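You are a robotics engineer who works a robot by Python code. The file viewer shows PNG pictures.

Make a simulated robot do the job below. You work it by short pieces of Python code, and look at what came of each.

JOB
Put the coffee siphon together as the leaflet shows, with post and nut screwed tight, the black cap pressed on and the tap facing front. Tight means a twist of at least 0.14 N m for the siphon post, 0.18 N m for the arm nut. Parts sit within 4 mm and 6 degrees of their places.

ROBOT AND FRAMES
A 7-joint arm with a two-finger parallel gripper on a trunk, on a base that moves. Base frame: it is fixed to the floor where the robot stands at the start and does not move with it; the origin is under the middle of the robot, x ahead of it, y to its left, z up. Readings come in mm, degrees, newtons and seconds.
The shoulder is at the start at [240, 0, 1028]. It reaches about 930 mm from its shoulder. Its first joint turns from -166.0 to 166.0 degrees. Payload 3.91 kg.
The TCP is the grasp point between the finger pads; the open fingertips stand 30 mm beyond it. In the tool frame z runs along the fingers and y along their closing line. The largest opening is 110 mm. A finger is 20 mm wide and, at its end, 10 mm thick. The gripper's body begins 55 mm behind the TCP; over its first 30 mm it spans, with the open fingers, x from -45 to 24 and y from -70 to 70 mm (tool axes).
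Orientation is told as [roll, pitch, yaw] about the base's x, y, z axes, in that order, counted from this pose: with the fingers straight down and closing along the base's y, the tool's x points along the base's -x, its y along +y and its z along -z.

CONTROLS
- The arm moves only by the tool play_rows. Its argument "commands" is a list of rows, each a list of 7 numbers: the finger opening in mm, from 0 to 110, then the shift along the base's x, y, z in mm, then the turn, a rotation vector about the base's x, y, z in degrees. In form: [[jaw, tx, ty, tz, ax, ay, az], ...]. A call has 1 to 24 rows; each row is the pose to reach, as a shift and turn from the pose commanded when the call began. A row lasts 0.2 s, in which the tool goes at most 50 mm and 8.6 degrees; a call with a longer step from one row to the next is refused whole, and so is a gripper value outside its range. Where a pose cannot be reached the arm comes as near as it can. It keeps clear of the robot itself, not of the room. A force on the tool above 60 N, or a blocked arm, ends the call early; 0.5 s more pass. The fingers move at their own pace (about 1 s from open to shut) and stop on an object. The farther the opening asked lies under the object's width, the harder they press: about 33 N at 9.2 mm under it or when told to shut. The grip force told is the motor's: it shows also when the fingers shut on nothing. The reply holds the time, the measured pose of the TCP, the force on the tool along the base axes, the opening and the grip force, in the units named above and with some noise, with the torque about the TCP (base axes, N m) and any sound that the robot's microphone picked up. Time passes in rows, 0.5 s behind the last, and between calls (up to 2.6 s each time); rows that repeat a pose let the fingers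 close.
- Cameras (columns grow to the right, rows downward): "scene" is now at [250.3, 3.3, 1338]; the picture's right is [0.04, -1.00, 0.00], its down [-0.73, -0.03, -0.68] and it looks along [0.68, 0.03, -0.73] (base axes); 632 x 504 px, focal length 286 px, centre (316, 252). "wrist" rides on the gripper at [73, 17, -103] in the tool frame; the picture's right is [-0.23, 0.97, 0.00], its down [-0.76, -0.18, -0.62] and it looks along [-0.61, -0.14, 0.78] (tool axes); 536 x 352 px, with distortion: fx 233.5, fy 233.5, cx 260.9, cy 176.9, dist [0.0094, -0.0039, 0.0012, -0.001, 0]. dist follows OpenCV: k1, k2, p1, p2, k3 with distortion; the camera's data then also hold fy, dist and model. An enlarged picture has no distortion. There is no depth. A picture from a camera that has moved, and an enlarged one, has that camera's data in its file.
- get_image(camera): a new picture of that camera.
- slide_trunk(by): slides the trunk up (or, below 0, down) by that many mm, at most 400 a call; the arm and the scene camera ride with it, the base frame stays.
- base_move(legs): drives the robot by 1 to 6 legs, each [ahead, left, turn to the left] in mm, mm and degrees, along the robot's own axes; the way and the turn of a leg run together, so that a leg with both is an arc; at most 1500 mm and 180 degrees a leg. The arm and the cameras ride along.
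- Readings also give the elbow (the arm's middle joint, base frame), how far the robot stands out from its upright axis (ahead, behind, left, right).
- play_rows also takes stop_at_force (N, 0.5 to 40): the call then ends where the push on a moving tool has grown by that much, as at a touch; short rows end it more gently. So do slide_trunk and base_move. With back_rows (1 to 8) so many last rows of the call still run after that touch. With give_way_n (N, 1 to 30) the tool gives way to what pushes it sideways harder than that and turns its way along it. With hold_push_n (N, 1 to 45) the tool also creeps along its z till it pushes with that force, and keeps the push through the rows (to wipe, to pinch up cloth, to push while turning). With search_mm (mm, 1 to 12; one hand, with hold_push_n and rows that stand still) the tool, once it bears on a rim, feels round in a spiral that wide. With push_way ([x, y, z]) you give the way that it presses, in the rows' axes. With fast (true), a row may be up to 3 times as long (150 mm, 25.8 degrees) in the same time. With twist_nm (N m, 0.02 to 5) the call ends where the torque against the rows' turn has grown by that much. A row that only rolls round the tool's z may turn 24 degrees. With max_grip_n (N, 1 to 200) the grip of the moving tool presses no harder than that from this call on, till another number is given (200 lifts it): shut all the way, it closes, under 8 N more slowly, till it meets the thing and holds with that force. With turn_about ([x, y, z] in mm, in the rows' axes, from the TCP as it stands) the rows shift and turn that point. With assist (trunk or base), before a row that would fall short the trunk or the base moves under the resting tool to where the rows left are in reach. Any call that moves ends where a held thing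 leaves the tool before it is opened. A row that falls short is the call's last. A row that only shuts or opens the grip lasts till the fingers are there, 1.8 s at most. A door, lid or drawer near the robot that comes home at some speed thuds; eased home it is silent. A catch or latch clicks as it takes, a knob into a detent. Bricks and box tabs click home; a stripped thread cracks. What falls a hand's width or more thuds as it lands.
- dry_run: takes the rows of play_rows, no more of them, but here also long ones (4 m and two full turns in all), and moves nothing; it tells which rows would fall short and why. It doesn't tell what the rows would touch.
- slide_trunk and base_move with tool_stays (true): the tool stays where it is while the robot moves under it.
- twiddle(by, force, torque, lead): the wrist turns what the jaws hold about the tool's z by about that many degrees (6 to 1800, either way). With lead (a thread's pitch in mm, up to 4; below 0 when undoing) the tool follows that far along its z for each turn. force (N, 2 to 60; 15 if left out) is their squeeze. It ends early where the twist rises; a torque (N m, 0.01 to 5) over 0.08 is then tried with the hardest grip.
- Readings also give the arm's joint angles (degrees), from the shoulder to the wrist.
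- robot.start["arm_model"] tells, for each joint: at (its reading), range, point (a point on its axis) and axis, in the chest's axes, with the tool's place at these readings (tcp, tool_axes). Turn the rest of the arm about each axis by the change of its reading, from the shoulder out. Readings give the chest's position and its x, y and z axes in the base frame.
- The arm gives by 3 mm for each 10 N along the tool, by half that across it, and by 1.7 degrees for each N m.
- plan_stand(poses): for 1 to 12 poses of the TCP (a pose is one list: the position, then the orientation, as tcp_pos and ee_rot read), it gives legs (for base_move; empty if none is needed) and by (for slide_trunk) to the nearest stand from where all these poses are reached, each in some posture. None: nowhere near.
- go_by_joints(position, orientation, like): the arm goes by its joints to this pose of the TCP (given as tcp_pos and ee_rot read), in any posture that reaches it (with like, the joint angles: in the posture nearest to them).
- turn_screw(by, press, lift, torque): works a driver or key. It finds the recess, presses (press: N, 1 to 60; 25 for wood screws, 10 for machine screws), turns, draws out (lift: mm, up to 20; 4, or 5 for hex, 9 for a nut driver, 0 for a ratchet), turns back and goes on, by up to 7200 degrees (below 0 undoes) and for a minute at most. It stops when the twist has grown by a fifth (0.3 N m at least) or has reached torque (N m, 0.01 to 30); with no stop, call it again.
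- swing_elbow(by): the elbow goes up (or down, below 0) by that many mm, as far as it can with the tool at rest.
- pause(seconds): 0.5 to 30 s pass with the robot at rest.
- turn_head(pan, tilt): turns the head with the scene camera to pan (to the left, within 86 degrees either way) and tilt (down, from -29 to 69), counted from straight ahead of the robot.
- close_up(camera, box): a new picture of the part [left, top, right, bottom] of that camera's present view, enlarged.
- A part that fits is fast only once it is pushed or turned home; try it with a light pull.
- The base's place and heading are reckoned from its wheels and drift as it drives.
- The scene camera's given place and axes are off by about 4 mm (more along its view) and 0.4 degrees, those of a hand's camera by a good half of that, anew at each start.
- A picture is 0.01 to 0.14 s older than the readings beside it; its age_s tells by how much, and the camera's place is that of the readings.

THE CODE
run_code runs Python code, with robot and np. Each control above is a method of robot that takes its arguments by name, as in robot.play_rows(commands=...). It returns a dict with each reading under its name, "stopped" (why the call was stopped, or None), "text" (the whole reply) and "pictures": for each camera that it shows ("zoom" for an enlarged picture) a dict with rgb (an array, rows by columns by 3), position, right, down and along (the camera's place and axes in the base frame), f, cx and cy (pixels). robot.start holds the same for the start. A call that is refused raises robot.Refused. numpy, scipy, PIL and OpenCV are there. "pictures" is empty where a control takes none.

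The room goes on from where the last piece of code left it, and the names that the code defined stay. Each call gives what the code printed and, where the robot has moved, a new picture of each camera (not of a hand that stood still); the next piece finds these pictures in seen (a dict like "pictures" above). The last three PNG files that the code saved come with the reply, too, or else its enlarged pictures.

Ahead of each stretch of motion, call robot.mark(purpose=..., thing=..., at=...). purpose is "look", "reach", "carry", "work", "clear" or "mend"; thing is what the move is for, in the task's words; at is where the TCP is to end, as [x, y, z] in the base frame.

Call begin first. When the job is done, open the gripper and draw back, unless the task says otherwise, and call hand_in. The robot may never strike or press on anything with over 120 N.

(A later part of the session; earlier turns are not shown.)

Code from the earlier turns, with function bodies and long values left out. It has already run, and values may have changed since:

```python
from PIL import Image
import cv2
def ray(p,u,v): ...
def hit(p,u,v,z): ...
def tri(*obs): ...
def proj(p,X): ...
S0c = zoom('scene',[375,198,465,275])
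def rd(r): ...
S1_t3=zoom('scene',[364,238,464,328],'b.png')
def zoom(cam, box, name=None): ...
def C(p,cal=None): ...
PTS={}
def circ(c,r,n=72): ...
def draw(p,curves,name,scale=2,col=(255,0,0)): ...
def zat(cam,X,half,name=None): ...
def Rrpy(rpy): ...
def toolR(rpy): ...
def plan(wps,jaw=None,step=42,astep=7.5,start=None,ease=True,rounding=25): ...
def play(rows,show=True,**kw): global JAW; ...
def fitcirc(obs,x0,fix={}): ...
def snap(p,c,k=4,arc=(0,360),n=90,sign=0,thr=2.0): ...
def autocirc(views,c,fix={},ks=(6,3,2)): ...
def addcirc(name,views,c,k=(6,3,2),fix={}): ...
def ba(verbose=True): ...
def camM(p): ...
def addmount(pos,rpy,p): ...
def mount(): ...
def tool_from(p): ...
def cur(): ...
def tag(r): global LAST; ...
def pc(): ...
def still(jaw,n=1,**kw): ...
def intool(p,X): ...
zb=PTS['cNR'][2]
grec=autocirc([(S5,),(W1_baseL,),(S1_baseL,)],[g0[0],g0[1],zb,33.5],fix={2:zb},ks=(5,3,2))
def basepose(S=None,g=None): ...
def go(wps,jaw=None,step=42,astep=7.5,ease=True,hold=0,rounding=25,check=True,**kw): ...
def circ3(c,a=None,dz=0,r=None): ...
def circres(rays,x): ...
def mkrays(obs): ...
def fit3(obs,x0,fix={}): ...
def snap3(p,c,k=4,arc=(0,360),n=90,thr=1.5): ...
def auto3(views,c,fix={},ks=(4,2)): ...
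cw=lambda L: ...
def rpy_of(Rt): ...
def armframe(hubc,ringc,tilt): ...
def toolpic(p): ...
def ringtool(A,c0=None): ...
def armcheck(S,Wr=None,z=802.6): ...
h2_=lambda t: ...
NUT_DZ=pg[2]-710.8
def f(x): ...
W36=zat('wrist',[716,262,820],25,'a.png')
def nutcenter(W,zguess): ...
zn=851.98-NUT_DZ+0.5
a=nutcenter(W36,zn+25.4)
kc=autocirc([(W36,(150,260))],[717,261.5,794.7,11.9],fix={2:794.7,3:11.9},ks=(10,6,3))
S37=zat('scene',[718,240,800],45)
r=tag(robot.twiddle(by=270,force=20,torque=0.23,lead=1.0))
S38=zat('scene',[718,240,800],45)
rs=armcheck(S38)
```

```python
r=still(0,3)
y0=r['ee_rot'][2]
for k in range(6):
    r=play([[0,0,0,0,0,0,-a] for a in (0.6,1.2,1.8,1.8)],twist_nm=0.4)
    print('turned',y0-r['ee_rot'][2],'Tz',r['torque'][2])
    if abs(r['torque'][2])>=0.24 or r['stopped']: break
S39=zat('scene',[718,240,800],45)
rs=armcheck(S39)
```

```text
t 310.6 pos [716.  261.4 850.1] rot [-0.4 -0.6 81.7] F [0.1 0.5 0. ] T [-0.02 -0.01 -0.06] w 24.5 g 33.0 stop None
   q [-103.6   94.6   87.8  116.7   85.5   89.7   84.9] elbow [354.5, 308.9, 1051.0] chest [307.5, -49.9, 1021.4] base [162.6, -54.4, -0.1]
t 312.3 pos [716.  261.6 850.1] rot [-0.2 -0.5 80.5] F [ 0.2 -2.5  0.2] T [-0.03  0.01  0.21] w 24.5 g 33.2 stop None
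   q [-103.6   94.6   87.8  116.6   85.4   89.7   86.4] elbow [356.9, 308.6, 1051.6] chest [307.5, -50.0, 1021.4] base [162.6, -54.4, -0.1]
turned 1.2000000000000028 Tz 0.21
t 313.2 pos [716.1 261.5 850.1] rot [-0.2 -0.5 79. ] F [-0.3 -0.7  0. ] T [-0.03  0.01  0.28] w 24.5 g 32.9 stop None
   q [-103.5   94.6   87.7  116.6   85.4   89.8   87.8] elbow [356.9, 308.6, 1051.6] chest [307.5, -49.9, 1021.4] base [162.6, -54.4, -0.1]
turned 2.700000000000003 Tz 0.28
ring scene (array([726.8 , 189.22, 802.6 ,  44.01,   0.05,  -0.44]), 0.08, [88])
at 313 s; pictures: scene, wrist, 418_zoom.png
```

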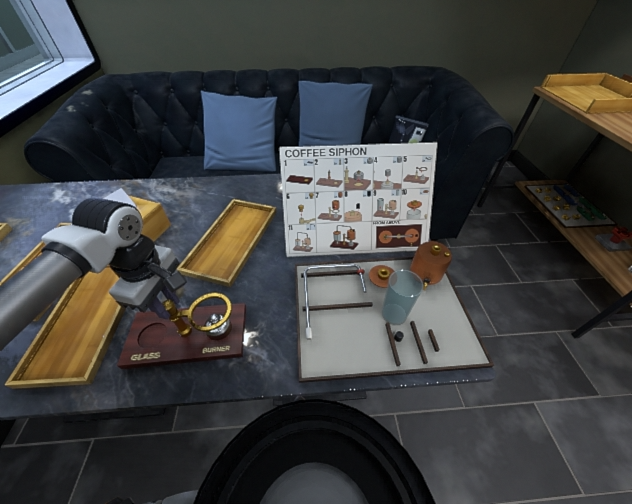

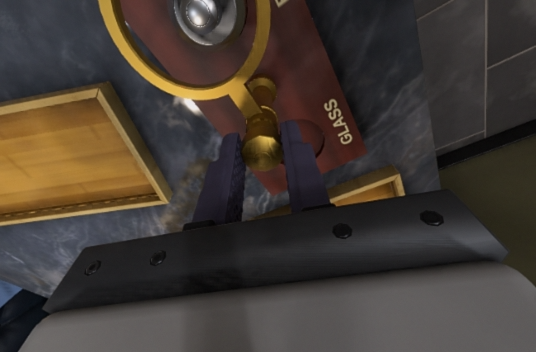

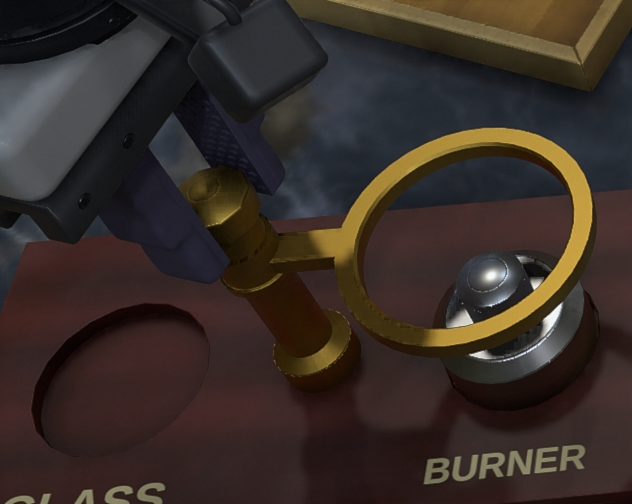

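```python
S40=zat('scene',[905,-327,765],65)
Image.fromarray(cv2.resize(S40['rgb'],None,fx=2,fy=2,interpolation=cv2.INTER_CUBIC)).save('a.png')
bo=autocirc([(S40,),(S0c,),(S1_t3,)],[*PTS['boilerhole'],10.5],ks=(4,2));print('boss',bo)
x,y,z=bo[0][:3]
cv=[circ([x,y,zz],rr) for zz,rr in((z,bo[0][3]),(z-15,bo[0][3]),(803,42),(722,42),(710.8,35))]
draw(S40,cv,'b.png');draw(S0c,cv,'c.png')
```

```text
boss (array([ 912.54, -327.82,  822.39,   10.99]), 0.13, [90, 83, 90])
at 313 s; pictures: a.png, b.png, c.png
```

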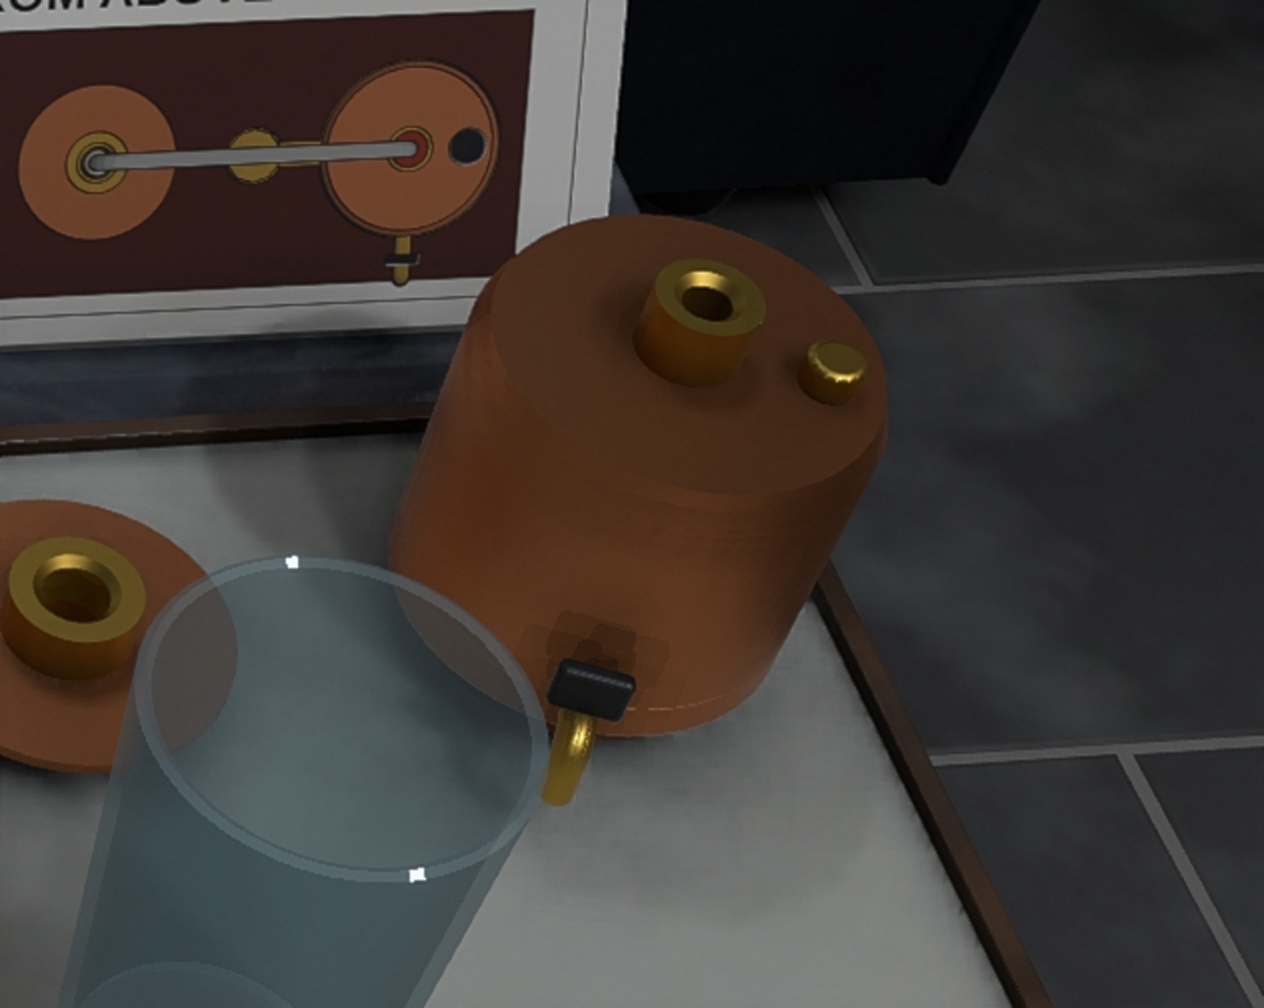

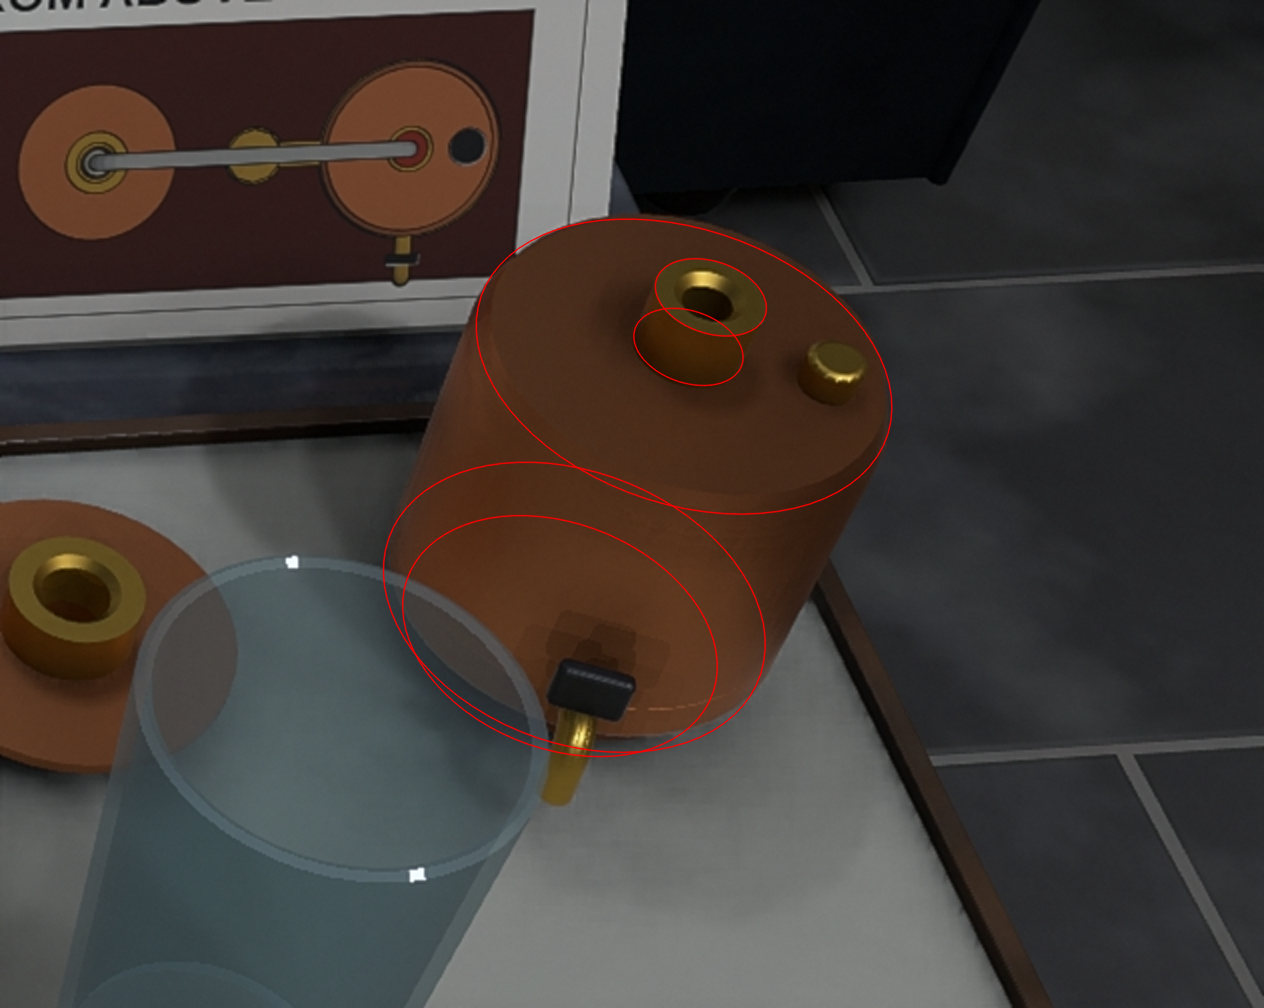

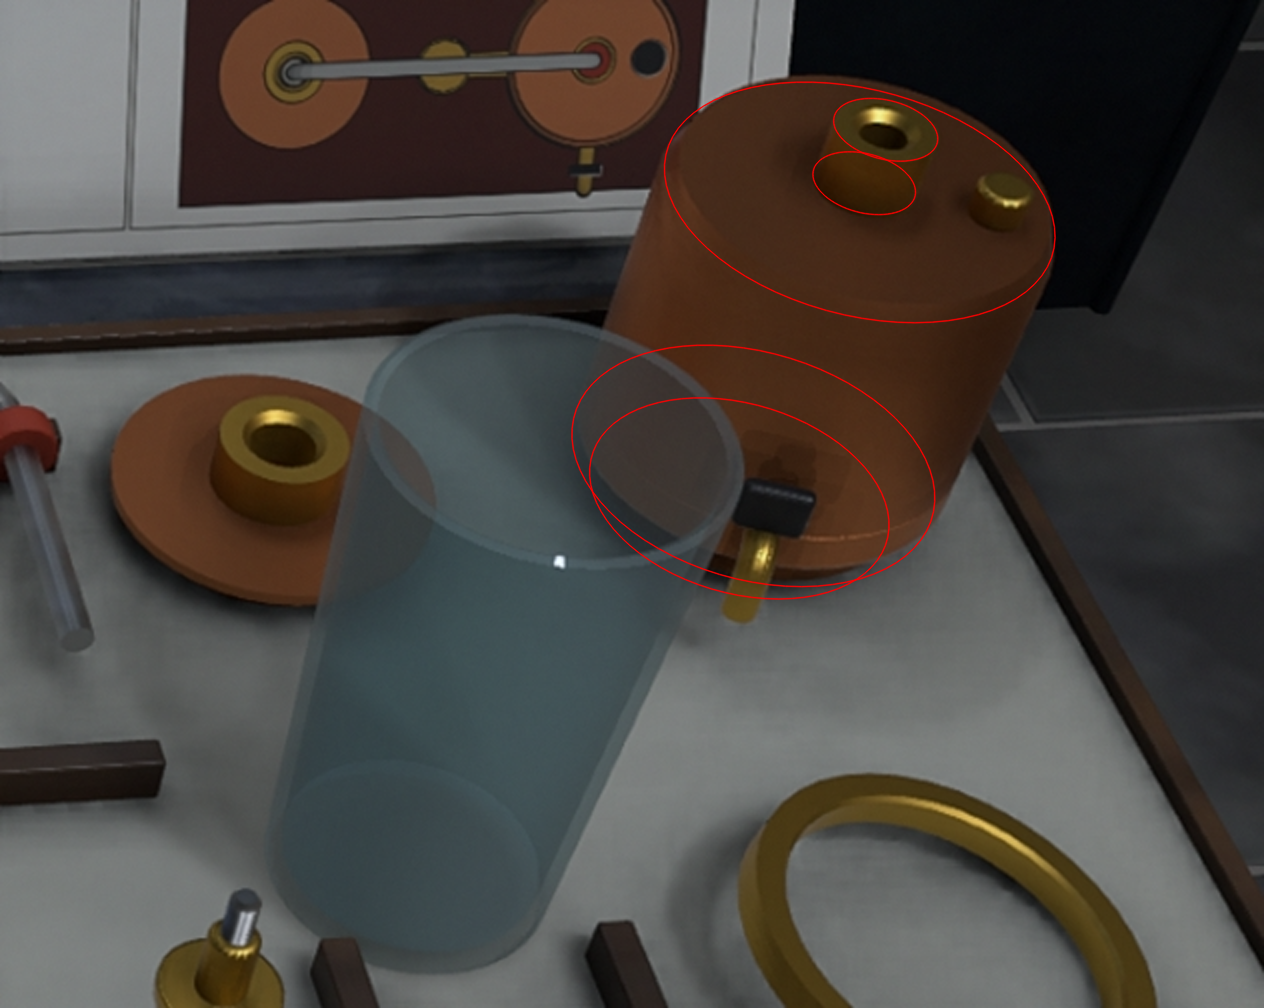

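```python
th,e=tri((C(S40),300,336),(C(S0c),391,244));print('handle top',th,e)
tp,e=tri((C(S40),278.5,399),(C(S0c),369.5,307.5));print('spout',tp,e)
npl=autocirc([(S40,),(S0c,),(S1_t3,)],[*PTS['nipple']+[1.9,-.7,-1],5],ks=(3,2));print('nipple',npl)
for X in (th,tp,npl[0][:3]):
    d=X-bo[0][:3];print(np.degrees(np.arctan2(d[1],d[0])),np.hypot(*d[:2]))
p0,r0=cur()
robot.mark(purpose='clear',thing='arm nut',at=[p0[0],p0[1],920])
r=still(40,1)
robot.mark(purpose='reach',thing='boiler',at=[912.5,-327.8,800])
rows=plan([([p0[0],p0[1],925],[0,0,79]),([912.5,-327.8,920],[0,0,76]),([912.5,-327.8,865],[0,0,76])],jaw=106,step=42,rounding=25)
for w in rows[:2]: w[0]=40
t=robot.dry_run(commands=rows)['text'];print(len(rows),t)
assert 'every row' in t
r=play(rows+[rows[-1]])
p=pc()
W41=zat('wrist',[912.5,-327.8,790],70)
bo2=autocirc([(W41,)],bo[0],fix={3:11},ks=(12,6,3));print('boss',bo2)
Image.fromarray(cv2.resize(W41['rgb'],None,fx=2,fy=2,interpolation=cv2.INTER_CUBIC)).save('a.png')
S41=zat('scene',[718,240,800],45,'b.png')
```

```text
handle top [ 861.78 -311.69  761.03] [0.09, 0.09]
spout [ 849.81 -307.88  732.6 ] [0.1, 0.1]
nipple (array([ 903.89, -354.28,  813.58,    5.53]), 0.25, [87, 90, 88])
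162.37398779574622 53.263414324497106
162.36817507081213 65.83197547686198
-108.11404514667255 27.840607491996327
t 314.0 pos [716.1 261.5 850.1] rot [-0.1 -0.5 78. ] F [0.9 0.  0.6] T [-0.01 -0.03  0.  ] w 40.5 g 0.2 stop None
   q [-103.5   94.6   87.7  116.6   85.4   89.8   88.8] elbow [356.9, 308.6, 1051.6] chest [307.5, -49.9, 1021.4] base [162.6, -54.4, -0.1]
20 every row is in reach
t 318.4 pos [ 911.6 -328.2  864.6] rot [-0.3  0.  75.9] F [-0.4 -0.5  0.1] T [ 0.01 -0.02 -0.01] w 105.3 g 0.1 stop None
   q [-13.6 102.4  96.6  85.3  77.2  84.4  33.6] elbow [756.3, -0.7, 1097.6] chest [307.5, -49.9, 1021.4] base [162.6, -54.4, -0.1]
cur [ 911.14 -326.82  864.5 ] [-0.37 -0.06 76.06]
boss (array([ 921.55, -312.3 ,  785.6 ,   11.  ]), 0.48, [67])
at 318 s; pictures: scene, wrist, a.png, b.png
```

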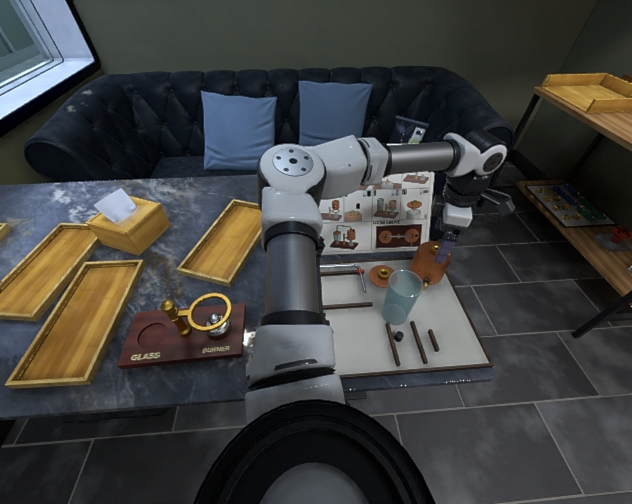

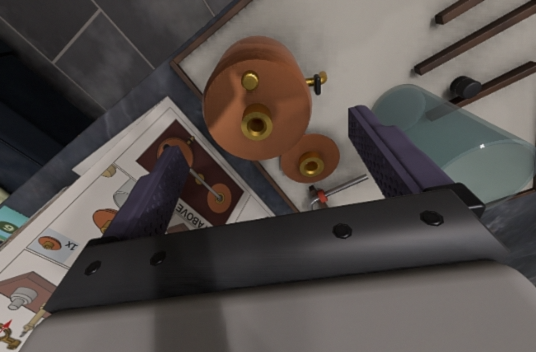

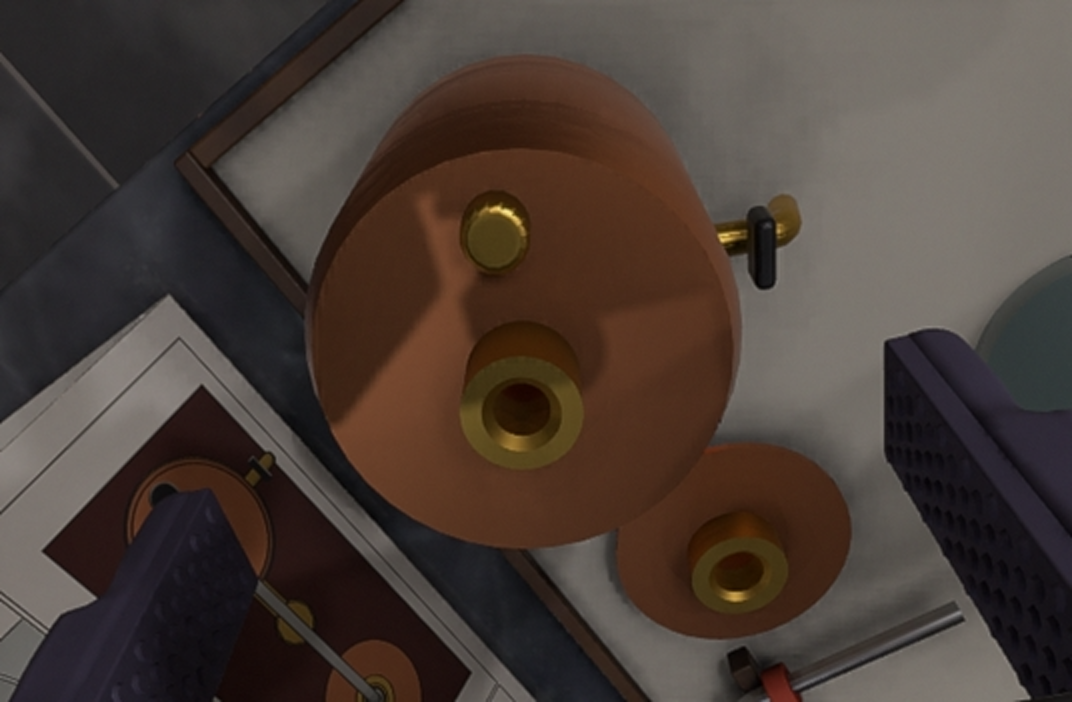

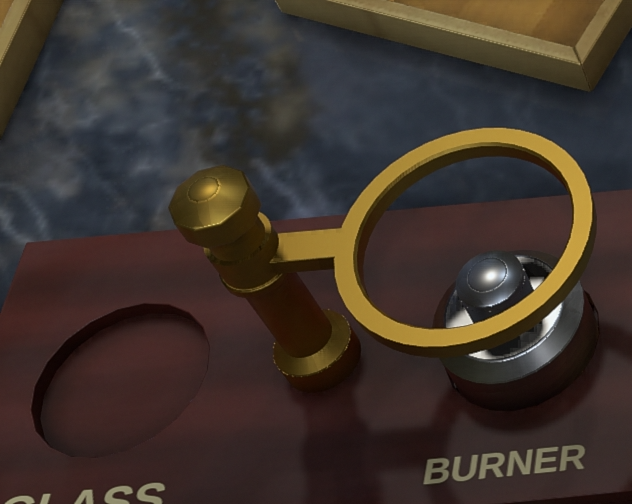

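```python
q=C(W41)
X,e=tri((q,h2_(521.5),h2_(411)),(C(S40),h2_(710),h2_(297)));print('boss',X,e)
bo2=autocirc([(W41,),(S40,)],[*X,11],ks=(3,2));print(bo2)
zt_=bo2[0][2]
bw=autocirc([(W41,)],[*hit(q,h2_(521.5),h2_(411),zt_),11],fix={2:zt_},ks=(3,2));print('boss wrist',bw)
tw=autocirc([(W41,)],[*bw[0][:2],zt_-15,39.5],fix={0:bw[0][0],1:bw[0][1]},ks=(6,3,2));print('top wrist',tw)
Xn,e=tri((q,h2_(495),h2_(237)),(C(S40),h2_(837),h2_(359)));print('nipple',Xn,e)
nw=hit(q,h2_(495),h2_(237),Xn[2]);d=nw-bw[0][:3];print('nipple dir',np.degrees(np.arctan2(d[1],d[0])),np.hypot(*d[:2]))
hw=hit(q,h2_(764),h2_(251),761);d=hw-bw[0][:3];print('handle dir',np.degrees(np.arctan2(d[1],d[0])),np.hypot(*d[:2]))
bb_=autocirc([(W41,(210,300))],[*bw[0][:2],725,42],fix={0:bw[0][0],1:bw[0][1],3:42},ks=(6,3,2));print('body bottom',bb_)
Xl,e=tri((q,h2_(739),h2_(573)),(C(S40),h2_(77),h2_(589)));print('lid boss',Xl,e)
lb=autocirc([(W41,),(S40,),(S0c,),(S1_t3,)],[*Xl,13.5],ks=(4,2));print('lid boss',lb)
ld=autocirc([(W41,),(S40,),(S0c,),(S1_t3,)],[*Xl[:2],Xl[2]-14,36],ks=(8,4,2));print('lid disc',ld)
draw(W41,[circ(c[0][:3],c[0][3]) for c in(bw,tw,bb_,lb,ld)],'a.png')
draw(S0c,[circ(c[0][:3],c[0][3]) for c in(bw,tw,bb_,lb,ld)],'b.png')
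```

```text
boss [ 914.4  -329.63  819.39] [0.8, 0.8]
(array([ 914.2 , -329.66,  819.79,   10.86]), 0.33, [88, 66])
boss wrist (array([ 914.03, -329.8 ,  819.79,   10.88]), 0.11, [89])
top wrist (array([ 914.03, -329.8 ,  804.39,   39.4 ]), 0.16, [84])
nipple [ 905.49 -355.85  811.58] [0.66, 0.66]
nipple dir -108.82136624140088 28.024976801893843
handle dir 163.0779399517307 52.85003778001978
body bottom (array([ 914.03, -329.8 ,  728.81,   42.  ]), 0.23, [88])
lid boss [ 900.92 -212.55  734.34] [0.56, 0.56]
lid boss (array([ 901.  , -212.22,  735.21,   15.02]), 0.24, [90, 89, 87, 90])
lid disc (array([ 901.2 , -212.45,  720.62,   38.27]), 0.39, [65, 52, 66, 86])
at 318 s; pictures: a.png, b.png
```

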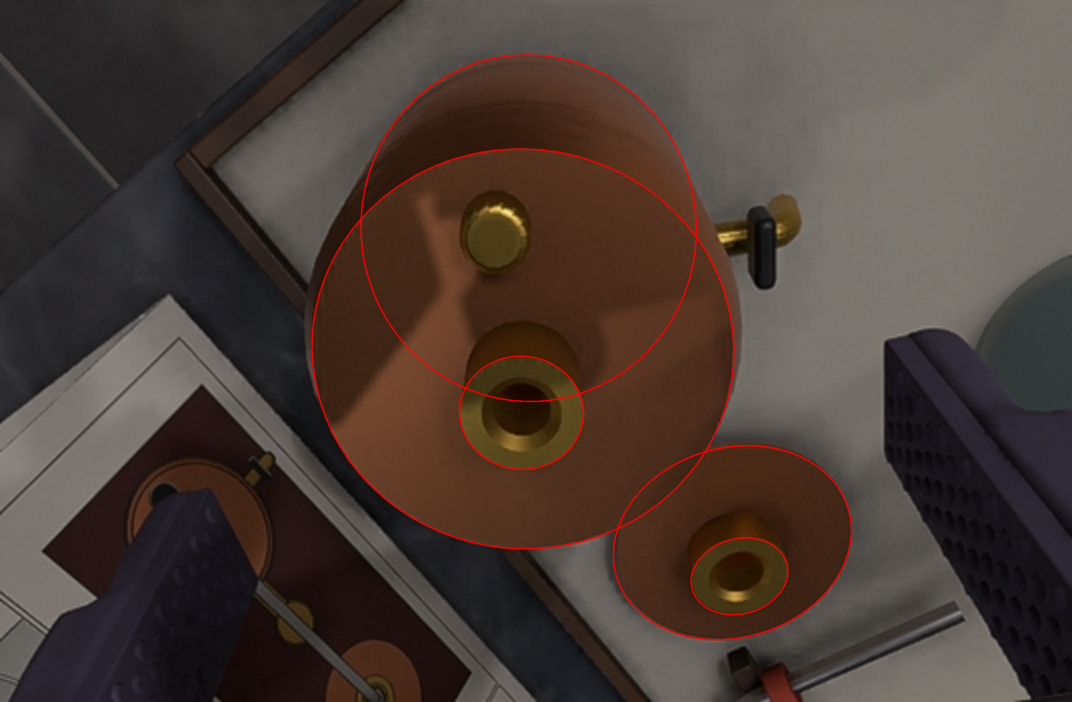

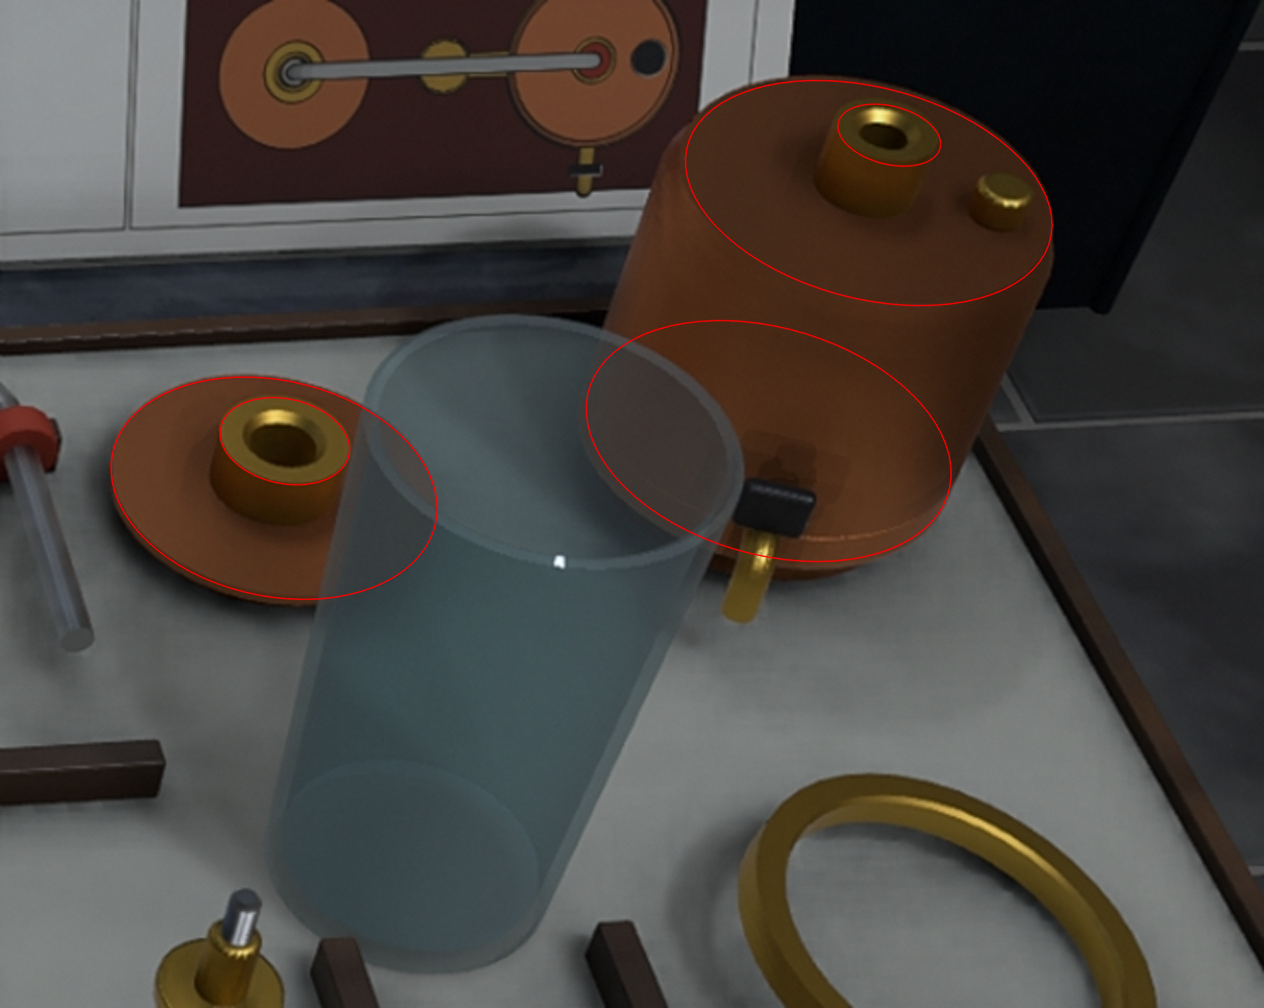

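```python
r=go([([914,-329.9,845],[0,0,72.3]),([914,-329.9,802],[0,0,72.3])],jaw=102,step=25,rounding=10)
r=still(0,2)
pg=pc();BOI_DZ=r['tcp_pos'][2]-710.8
W42=zat('wrist',[914,-330,810],45)
Tq=toolpic(W42)
zt=819.8-pg[2]
bw=autocirc([(Tq,)],[0,0,zt,10.9],fix={3:10.9,2:zt},ks=(10,5,3));print('boss in tool',bw)
tw=autocirc([(Tq,(-70,70))],[*bw[0][:2],zt-15.4,39.4],fix={3:39.4,2:zt-15.4},ks=(8,4,2));print('top in tool',tw)
nw=autocirc([(Tq,)],[bw[0][0]+28,bw[0][1],zt-8.6,5.5],fix={2:zt-8.6},ks=(8,4,2));print('nipple in tool',nw)
draw(Tq,[circ(c[0][:3],c[0][3]) for c in(bw,tw,nw)],'a.png')
```

```text
t 319.7 pos [ 914.3 -330.2  803.5] rot [ 0.2  0.2 72.5] F [-0.4 -0.5  1.1] T [-0.02  0.05  0.02] w 101.7 g 0.1 stop None
   q [-12.4  97.5 100.4  84.3  81.1  80.5  37.2] elbow [764.3, -2.6, 1060.3] chest [307.5, -49.8, 1021.4] base [162.6, -54.4, -0.1]
t 321.3 pos [ 914.3 -330.2  803.6] rot [ 0.2  0.2 72.5] F [-0.2 -0.2 -0.8] T [0.   0.01 0.  ] w 85.4 g 33.2 stop None
   q [-12.4  97.5 100.4  84.3  81.1  80.5  37.1] elbow [764.3, -2.6, 1060.3] chest [307.5, -49.9, 1021.4] base [162.6, -54.4, -0.1]
cur [ 914.82 -328.46  803.49] [ 0.19  0.21 72.45]
boss in tool (array([ 0.67, -0.72, 16.31, 10.9 ]), 0.11, [86])
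top in tool (array([ 0.77, -0.65,  0.91, 39.4 ]), 0.13, [83])
nipple in tool (array([28.59, -1.37,  7.71,  4.85]), 0.16, [83])
at 321 s; pictures: scene, wrist, a.png
```

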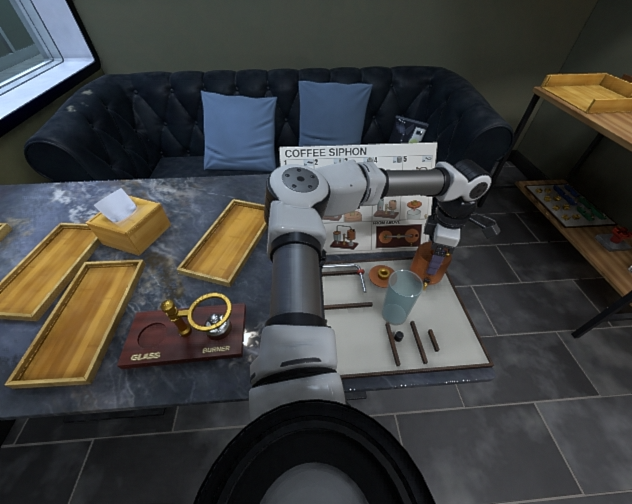

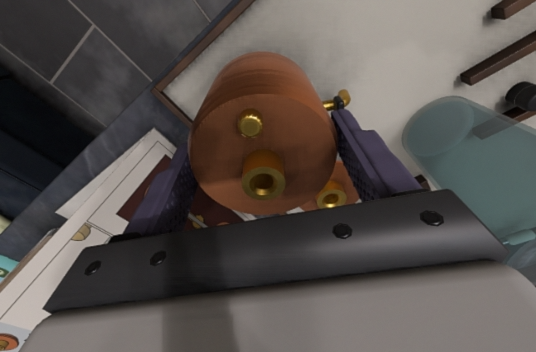

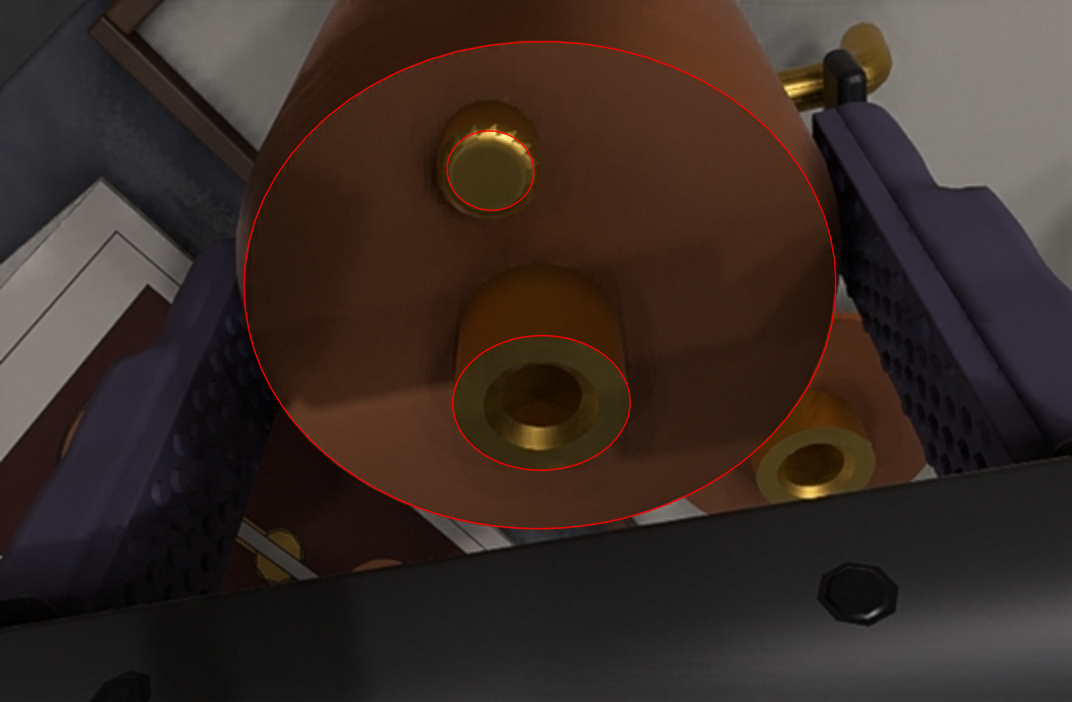

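```python
hw=hit(C(Tq),h2_(848),h2_(63),759.5-pg[2]);d=hw-bw[0][:3];print('handle dir in tool',np.degrees(np.arctan2(d[1],d[0])),np.hypot(*d[:2]))
p0,r0=cur()
robot.mark(purpose='carry',thing='boiler',at=[726.7,188.6,885])
r=play([[0,0,0,z,0,0,0] for z in (1.5,5,11,20)])
print(r['contact_force'])
assert r['gripper_width']>80
r=go([([p0[0],p0[1],960],[0,0,74]),([727.3,189.2,950],[0,0,99.2]),([727.3,189.2,907],[0,0,99.2])],jaw=0,step=36,rounding=25,hold=1)
p=pc()
W43=zat('wrist',[727,188,860],60);S43=zat('scene',[720,200,840],65)
Image.fromarray(cv2.resize(W43['rgb'],None,fx=2,fy=2,interpolation=cv2.INTER_CUBIC)).save('a.png')
Image.fromarray(cv2.resize(S43['rgb'],None,fx=2,fy=2,interpolation=cv2.INTER_CUBIC)).save('b.png')
```

```text
handle dir in tool -81.02338661132532 53.35053306924424
t 322.5 pos [ 914.5 -331.4  822.7] rot [ 0.2  0.2 72.4] F [-0.1  0.4 -2. ] T [0.04 0.   0.  ] w 85.4 g 32.8 stop None
   q [-12.4  99.   99.1  84.   79.8  81.9  37.4] elbow [760.2, -5.2, 1072.1] chest [307.6, -49.9, 1021.3] base [162.6, -54.4, -0.1]
[-0.1, 0.4, -2.0]
t 327.5 pos [727.2 188.6 907.3] rot [ 0.  -0.3 98.9] F [-0.2  0.1 -2.8] T [-0.03  0.01  0.  ] w 85.4 g 32.2 stop None
   q [-98.6  97.4  79.6 122.4  78.4  94.8  56.1] elbow [386.7, 310.7, 1078.7] chest [307.2, -48.1, 1022.5] base [162.6, -54.4, -0.1]
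cur [727.15 188.2  907.52] [-0.1  -0.38 98.91]
at 328 s; pictures: scene, wrist, a.png, b.png
```

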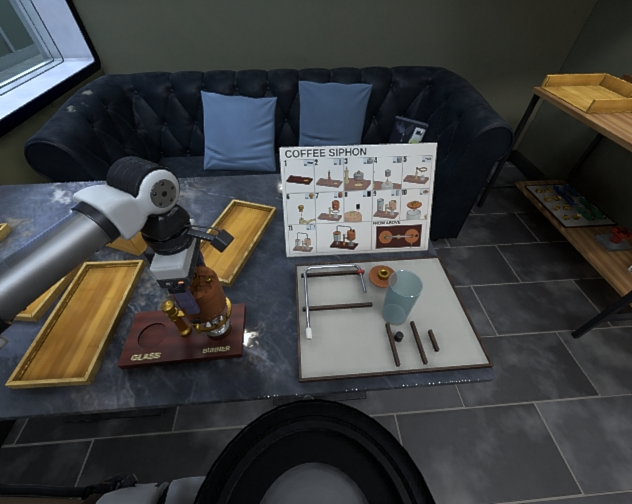

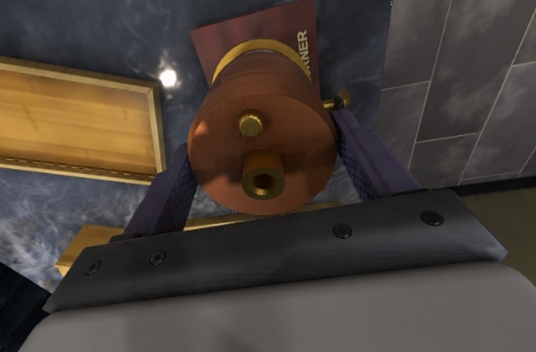

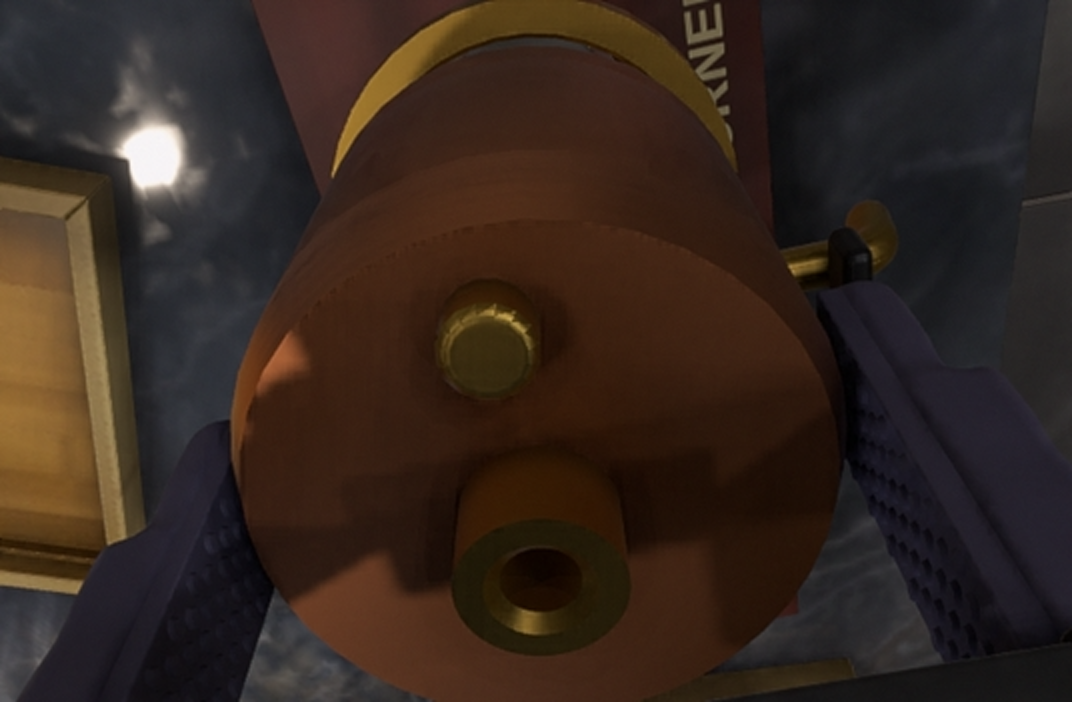

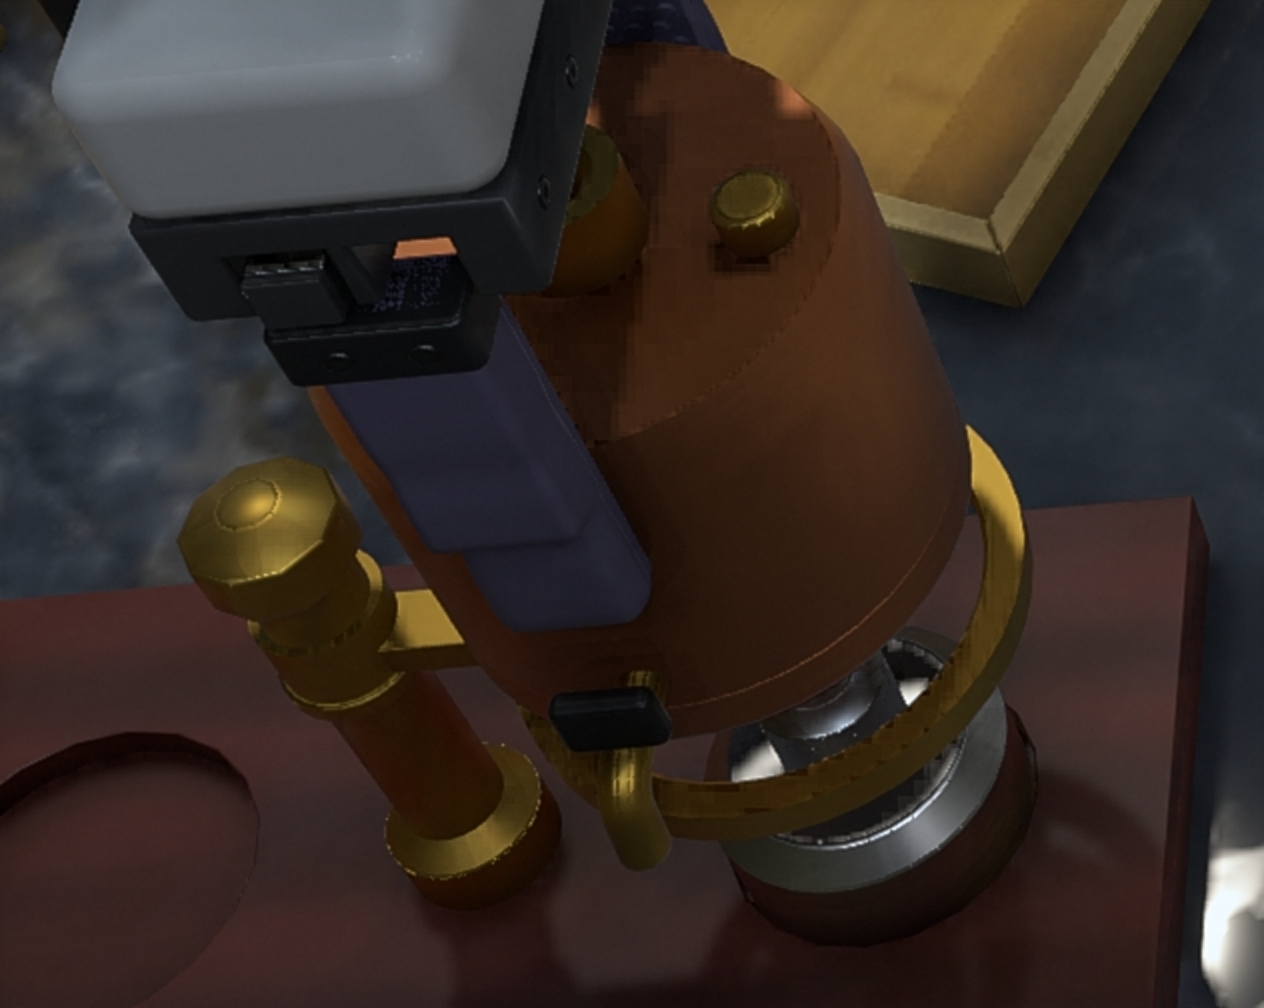

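```python
W43b=zoom('wrist',[170,10,370,141])
rw=autocirc([(W43b,(220,335))],[726.7,188.6,803,44],fix={2:803,3:44},ks=(10,5,2));print('ring wrist',rw)
dz=p[2]-pg[2]
bw2=autocirc([(W43,)],[p[0],p[1],819.8+dz,10.9],fix={2:819.8+dz,3:10.9},ks=(8,4,2));print('boss wrist',bw2)
bbw=autocirc([(W43b,(235,325))],[p[0],p[1],728.8+dz,42],fix={2:728.8+dz,3:42},ks=(6,3,2));print('body bottom wrist',bbw)
rs=autocirc([(S43,(190,330))],[726.7,188.6,803,44],fix={2:803,3:44},ks=(4,2));print('ring scene',rs)
bs_=autocirc([(S43,(180,300))],[p[0],p[1],728.8+dz,42],fix={0:p[0],1:p[1],3:42},ks=(10,5,2));print('body scene',bs_)
ts=autocirc([(S43,(230,380))],[p[0],p[1],804.4+dz,39.4],fix={2:804.4+dz,3:39.4},ks=(8,4,2));print('top scene',ts)
Xs,e=tri((C(S43),h2_(645),h2_(850)),(C(W43),h2_(870),h2_(220)));print('spout',Xs,e)
Xn,e=tri((C(S43),h2_(748),h2_(195)),(C(W43),h2_(489),h2_(350)));print('nipple',Xn,e)
for X in (Xs,Xn):
    d=X-bw2[0][:3];print(np.degrees(np.arctan2(d[1],d[0])),np.hypot(*d[:2]))
draw(W43b,[circ(c[0][:3],c[0][3]) for c in(rw,bbw)],'a.png');draw(S43,[circ(c[0][:3],c[0][3]) for c in(rs,bs_,ts)],'b.png')
```

```text
ring wrist (array([726.87, 187.18, 803.  ,  44.  ]), 0.12, [90])
boss wrist (array([726.58, 187.37, 923.82,  10.9 ]), 0.08, [88])
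body bottom wrist (array([726.08, 187.02, 832.82,  42.  ]), 0.19, [70])
ring scene (array([726.83, 188.94, 803.  ,  44.  ]), 0.17, [84])
body scene (array([727.15, 188.2 , 838.12,  42.  ]), 0.32, [45])
top scene (array([724.34, 189.3 , 908.42,  39.4 ]), 0.2, [76])
spout [662.78 181.64 830.5 ] [0.78, 0.78]
nipple [730.51 162.33 912.21] [1.26, 1.26]
-174.86743973187265 64.05582079683762
-81.07617612215385 25.349657298503384
at 328 s; pictures: a.png, b.png
```

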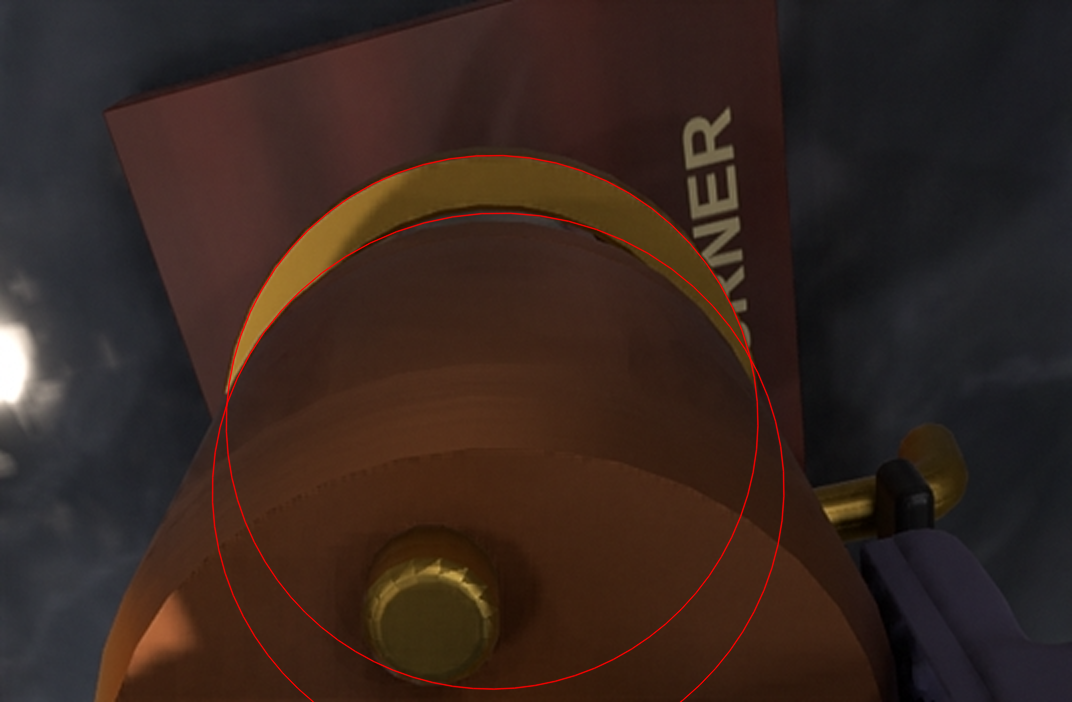

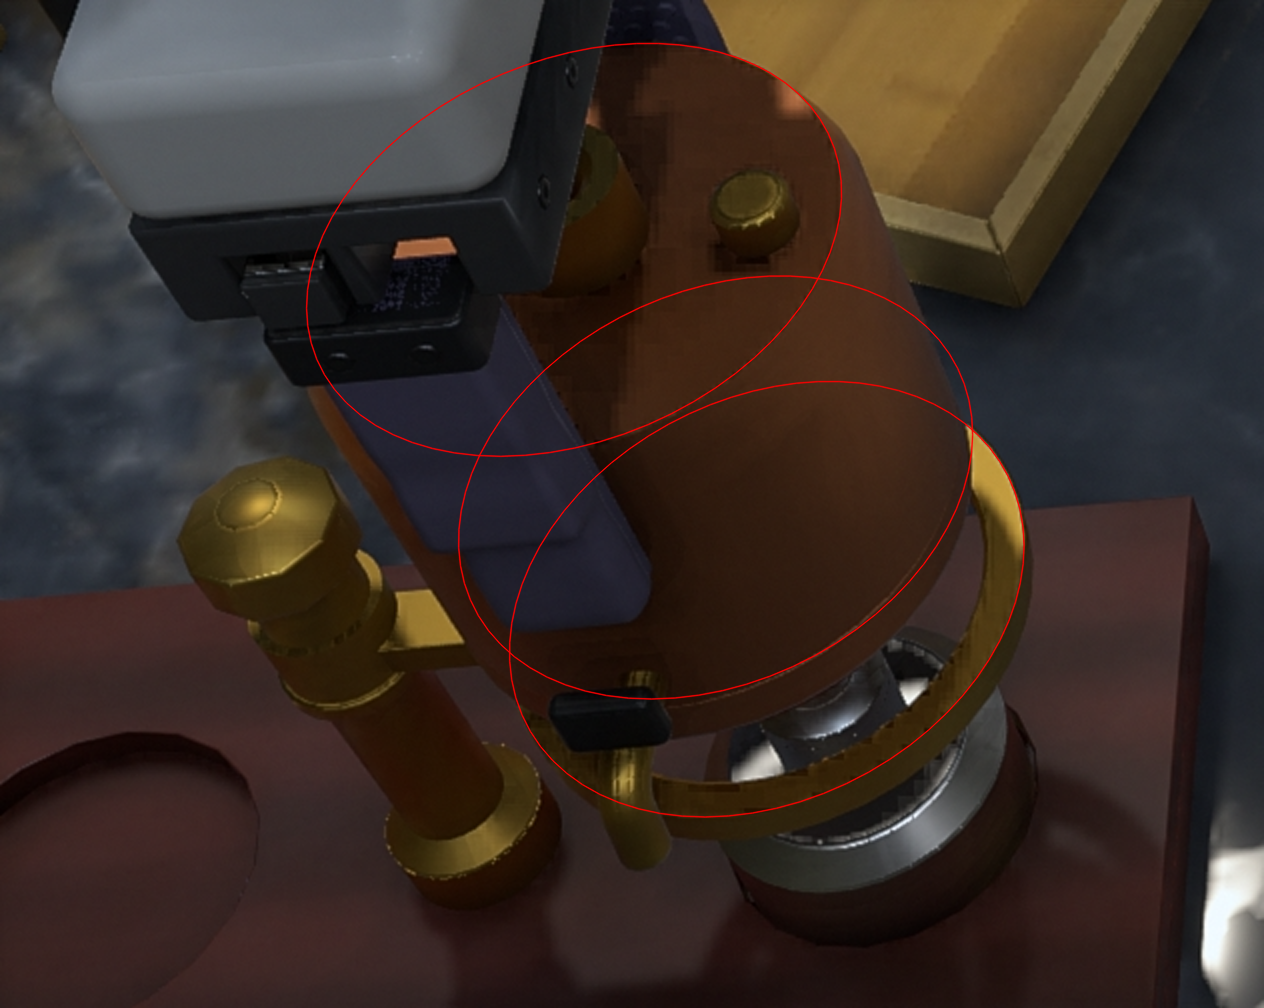

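```python
rows=[[0,0.7,-0.9,-z,0.1,0.3,0] for z in (3,7,10,13,16,19,21,23,25,27,29,31)]
r=play(rows,stop_at_force=5)
p=pc();print('boiler bottom z',p[2]-BOI_DZ, r['tcp_pos'][2]-BOI_DZ)
W44=zat('wrist',[727,188,830],70,'a.png');S44=zat('scene',[720,200,830],65)
Image.fromarray(cv2.resize(S44['rgb'],None,fx=2,fy=2,interpolation=cv2.INTER_CUBIC)).save('b.png')
```

```text
t 329.2 pos [728.4 189.5 894.4] rot [-0.1 -0.1 98.9] F [-0.9 -0.9  0.3] T [-0.13 -0.02 -0.03] w 85.4 g 32.6 stop stopped in row 6: the force on the tool changed by as much as was asked; the commanded pose now lies on the row's line, as far along as the tool got
   q [-98.5  96.6  81.1 122.7  79.8  93.9  56. ] elbow [386.3, 309.6, 1065.6] chest [307.2, -48.2, 1022.5] base [162.6, -54.4, -0.1]
cur [728.19 188.64 894.74] [-0.08 -0.17 98.97]
boiler bottom z 801.9361026017517 801.5999999999999
at 329 s; pictures: scene, wrist, a.png, b.png
```

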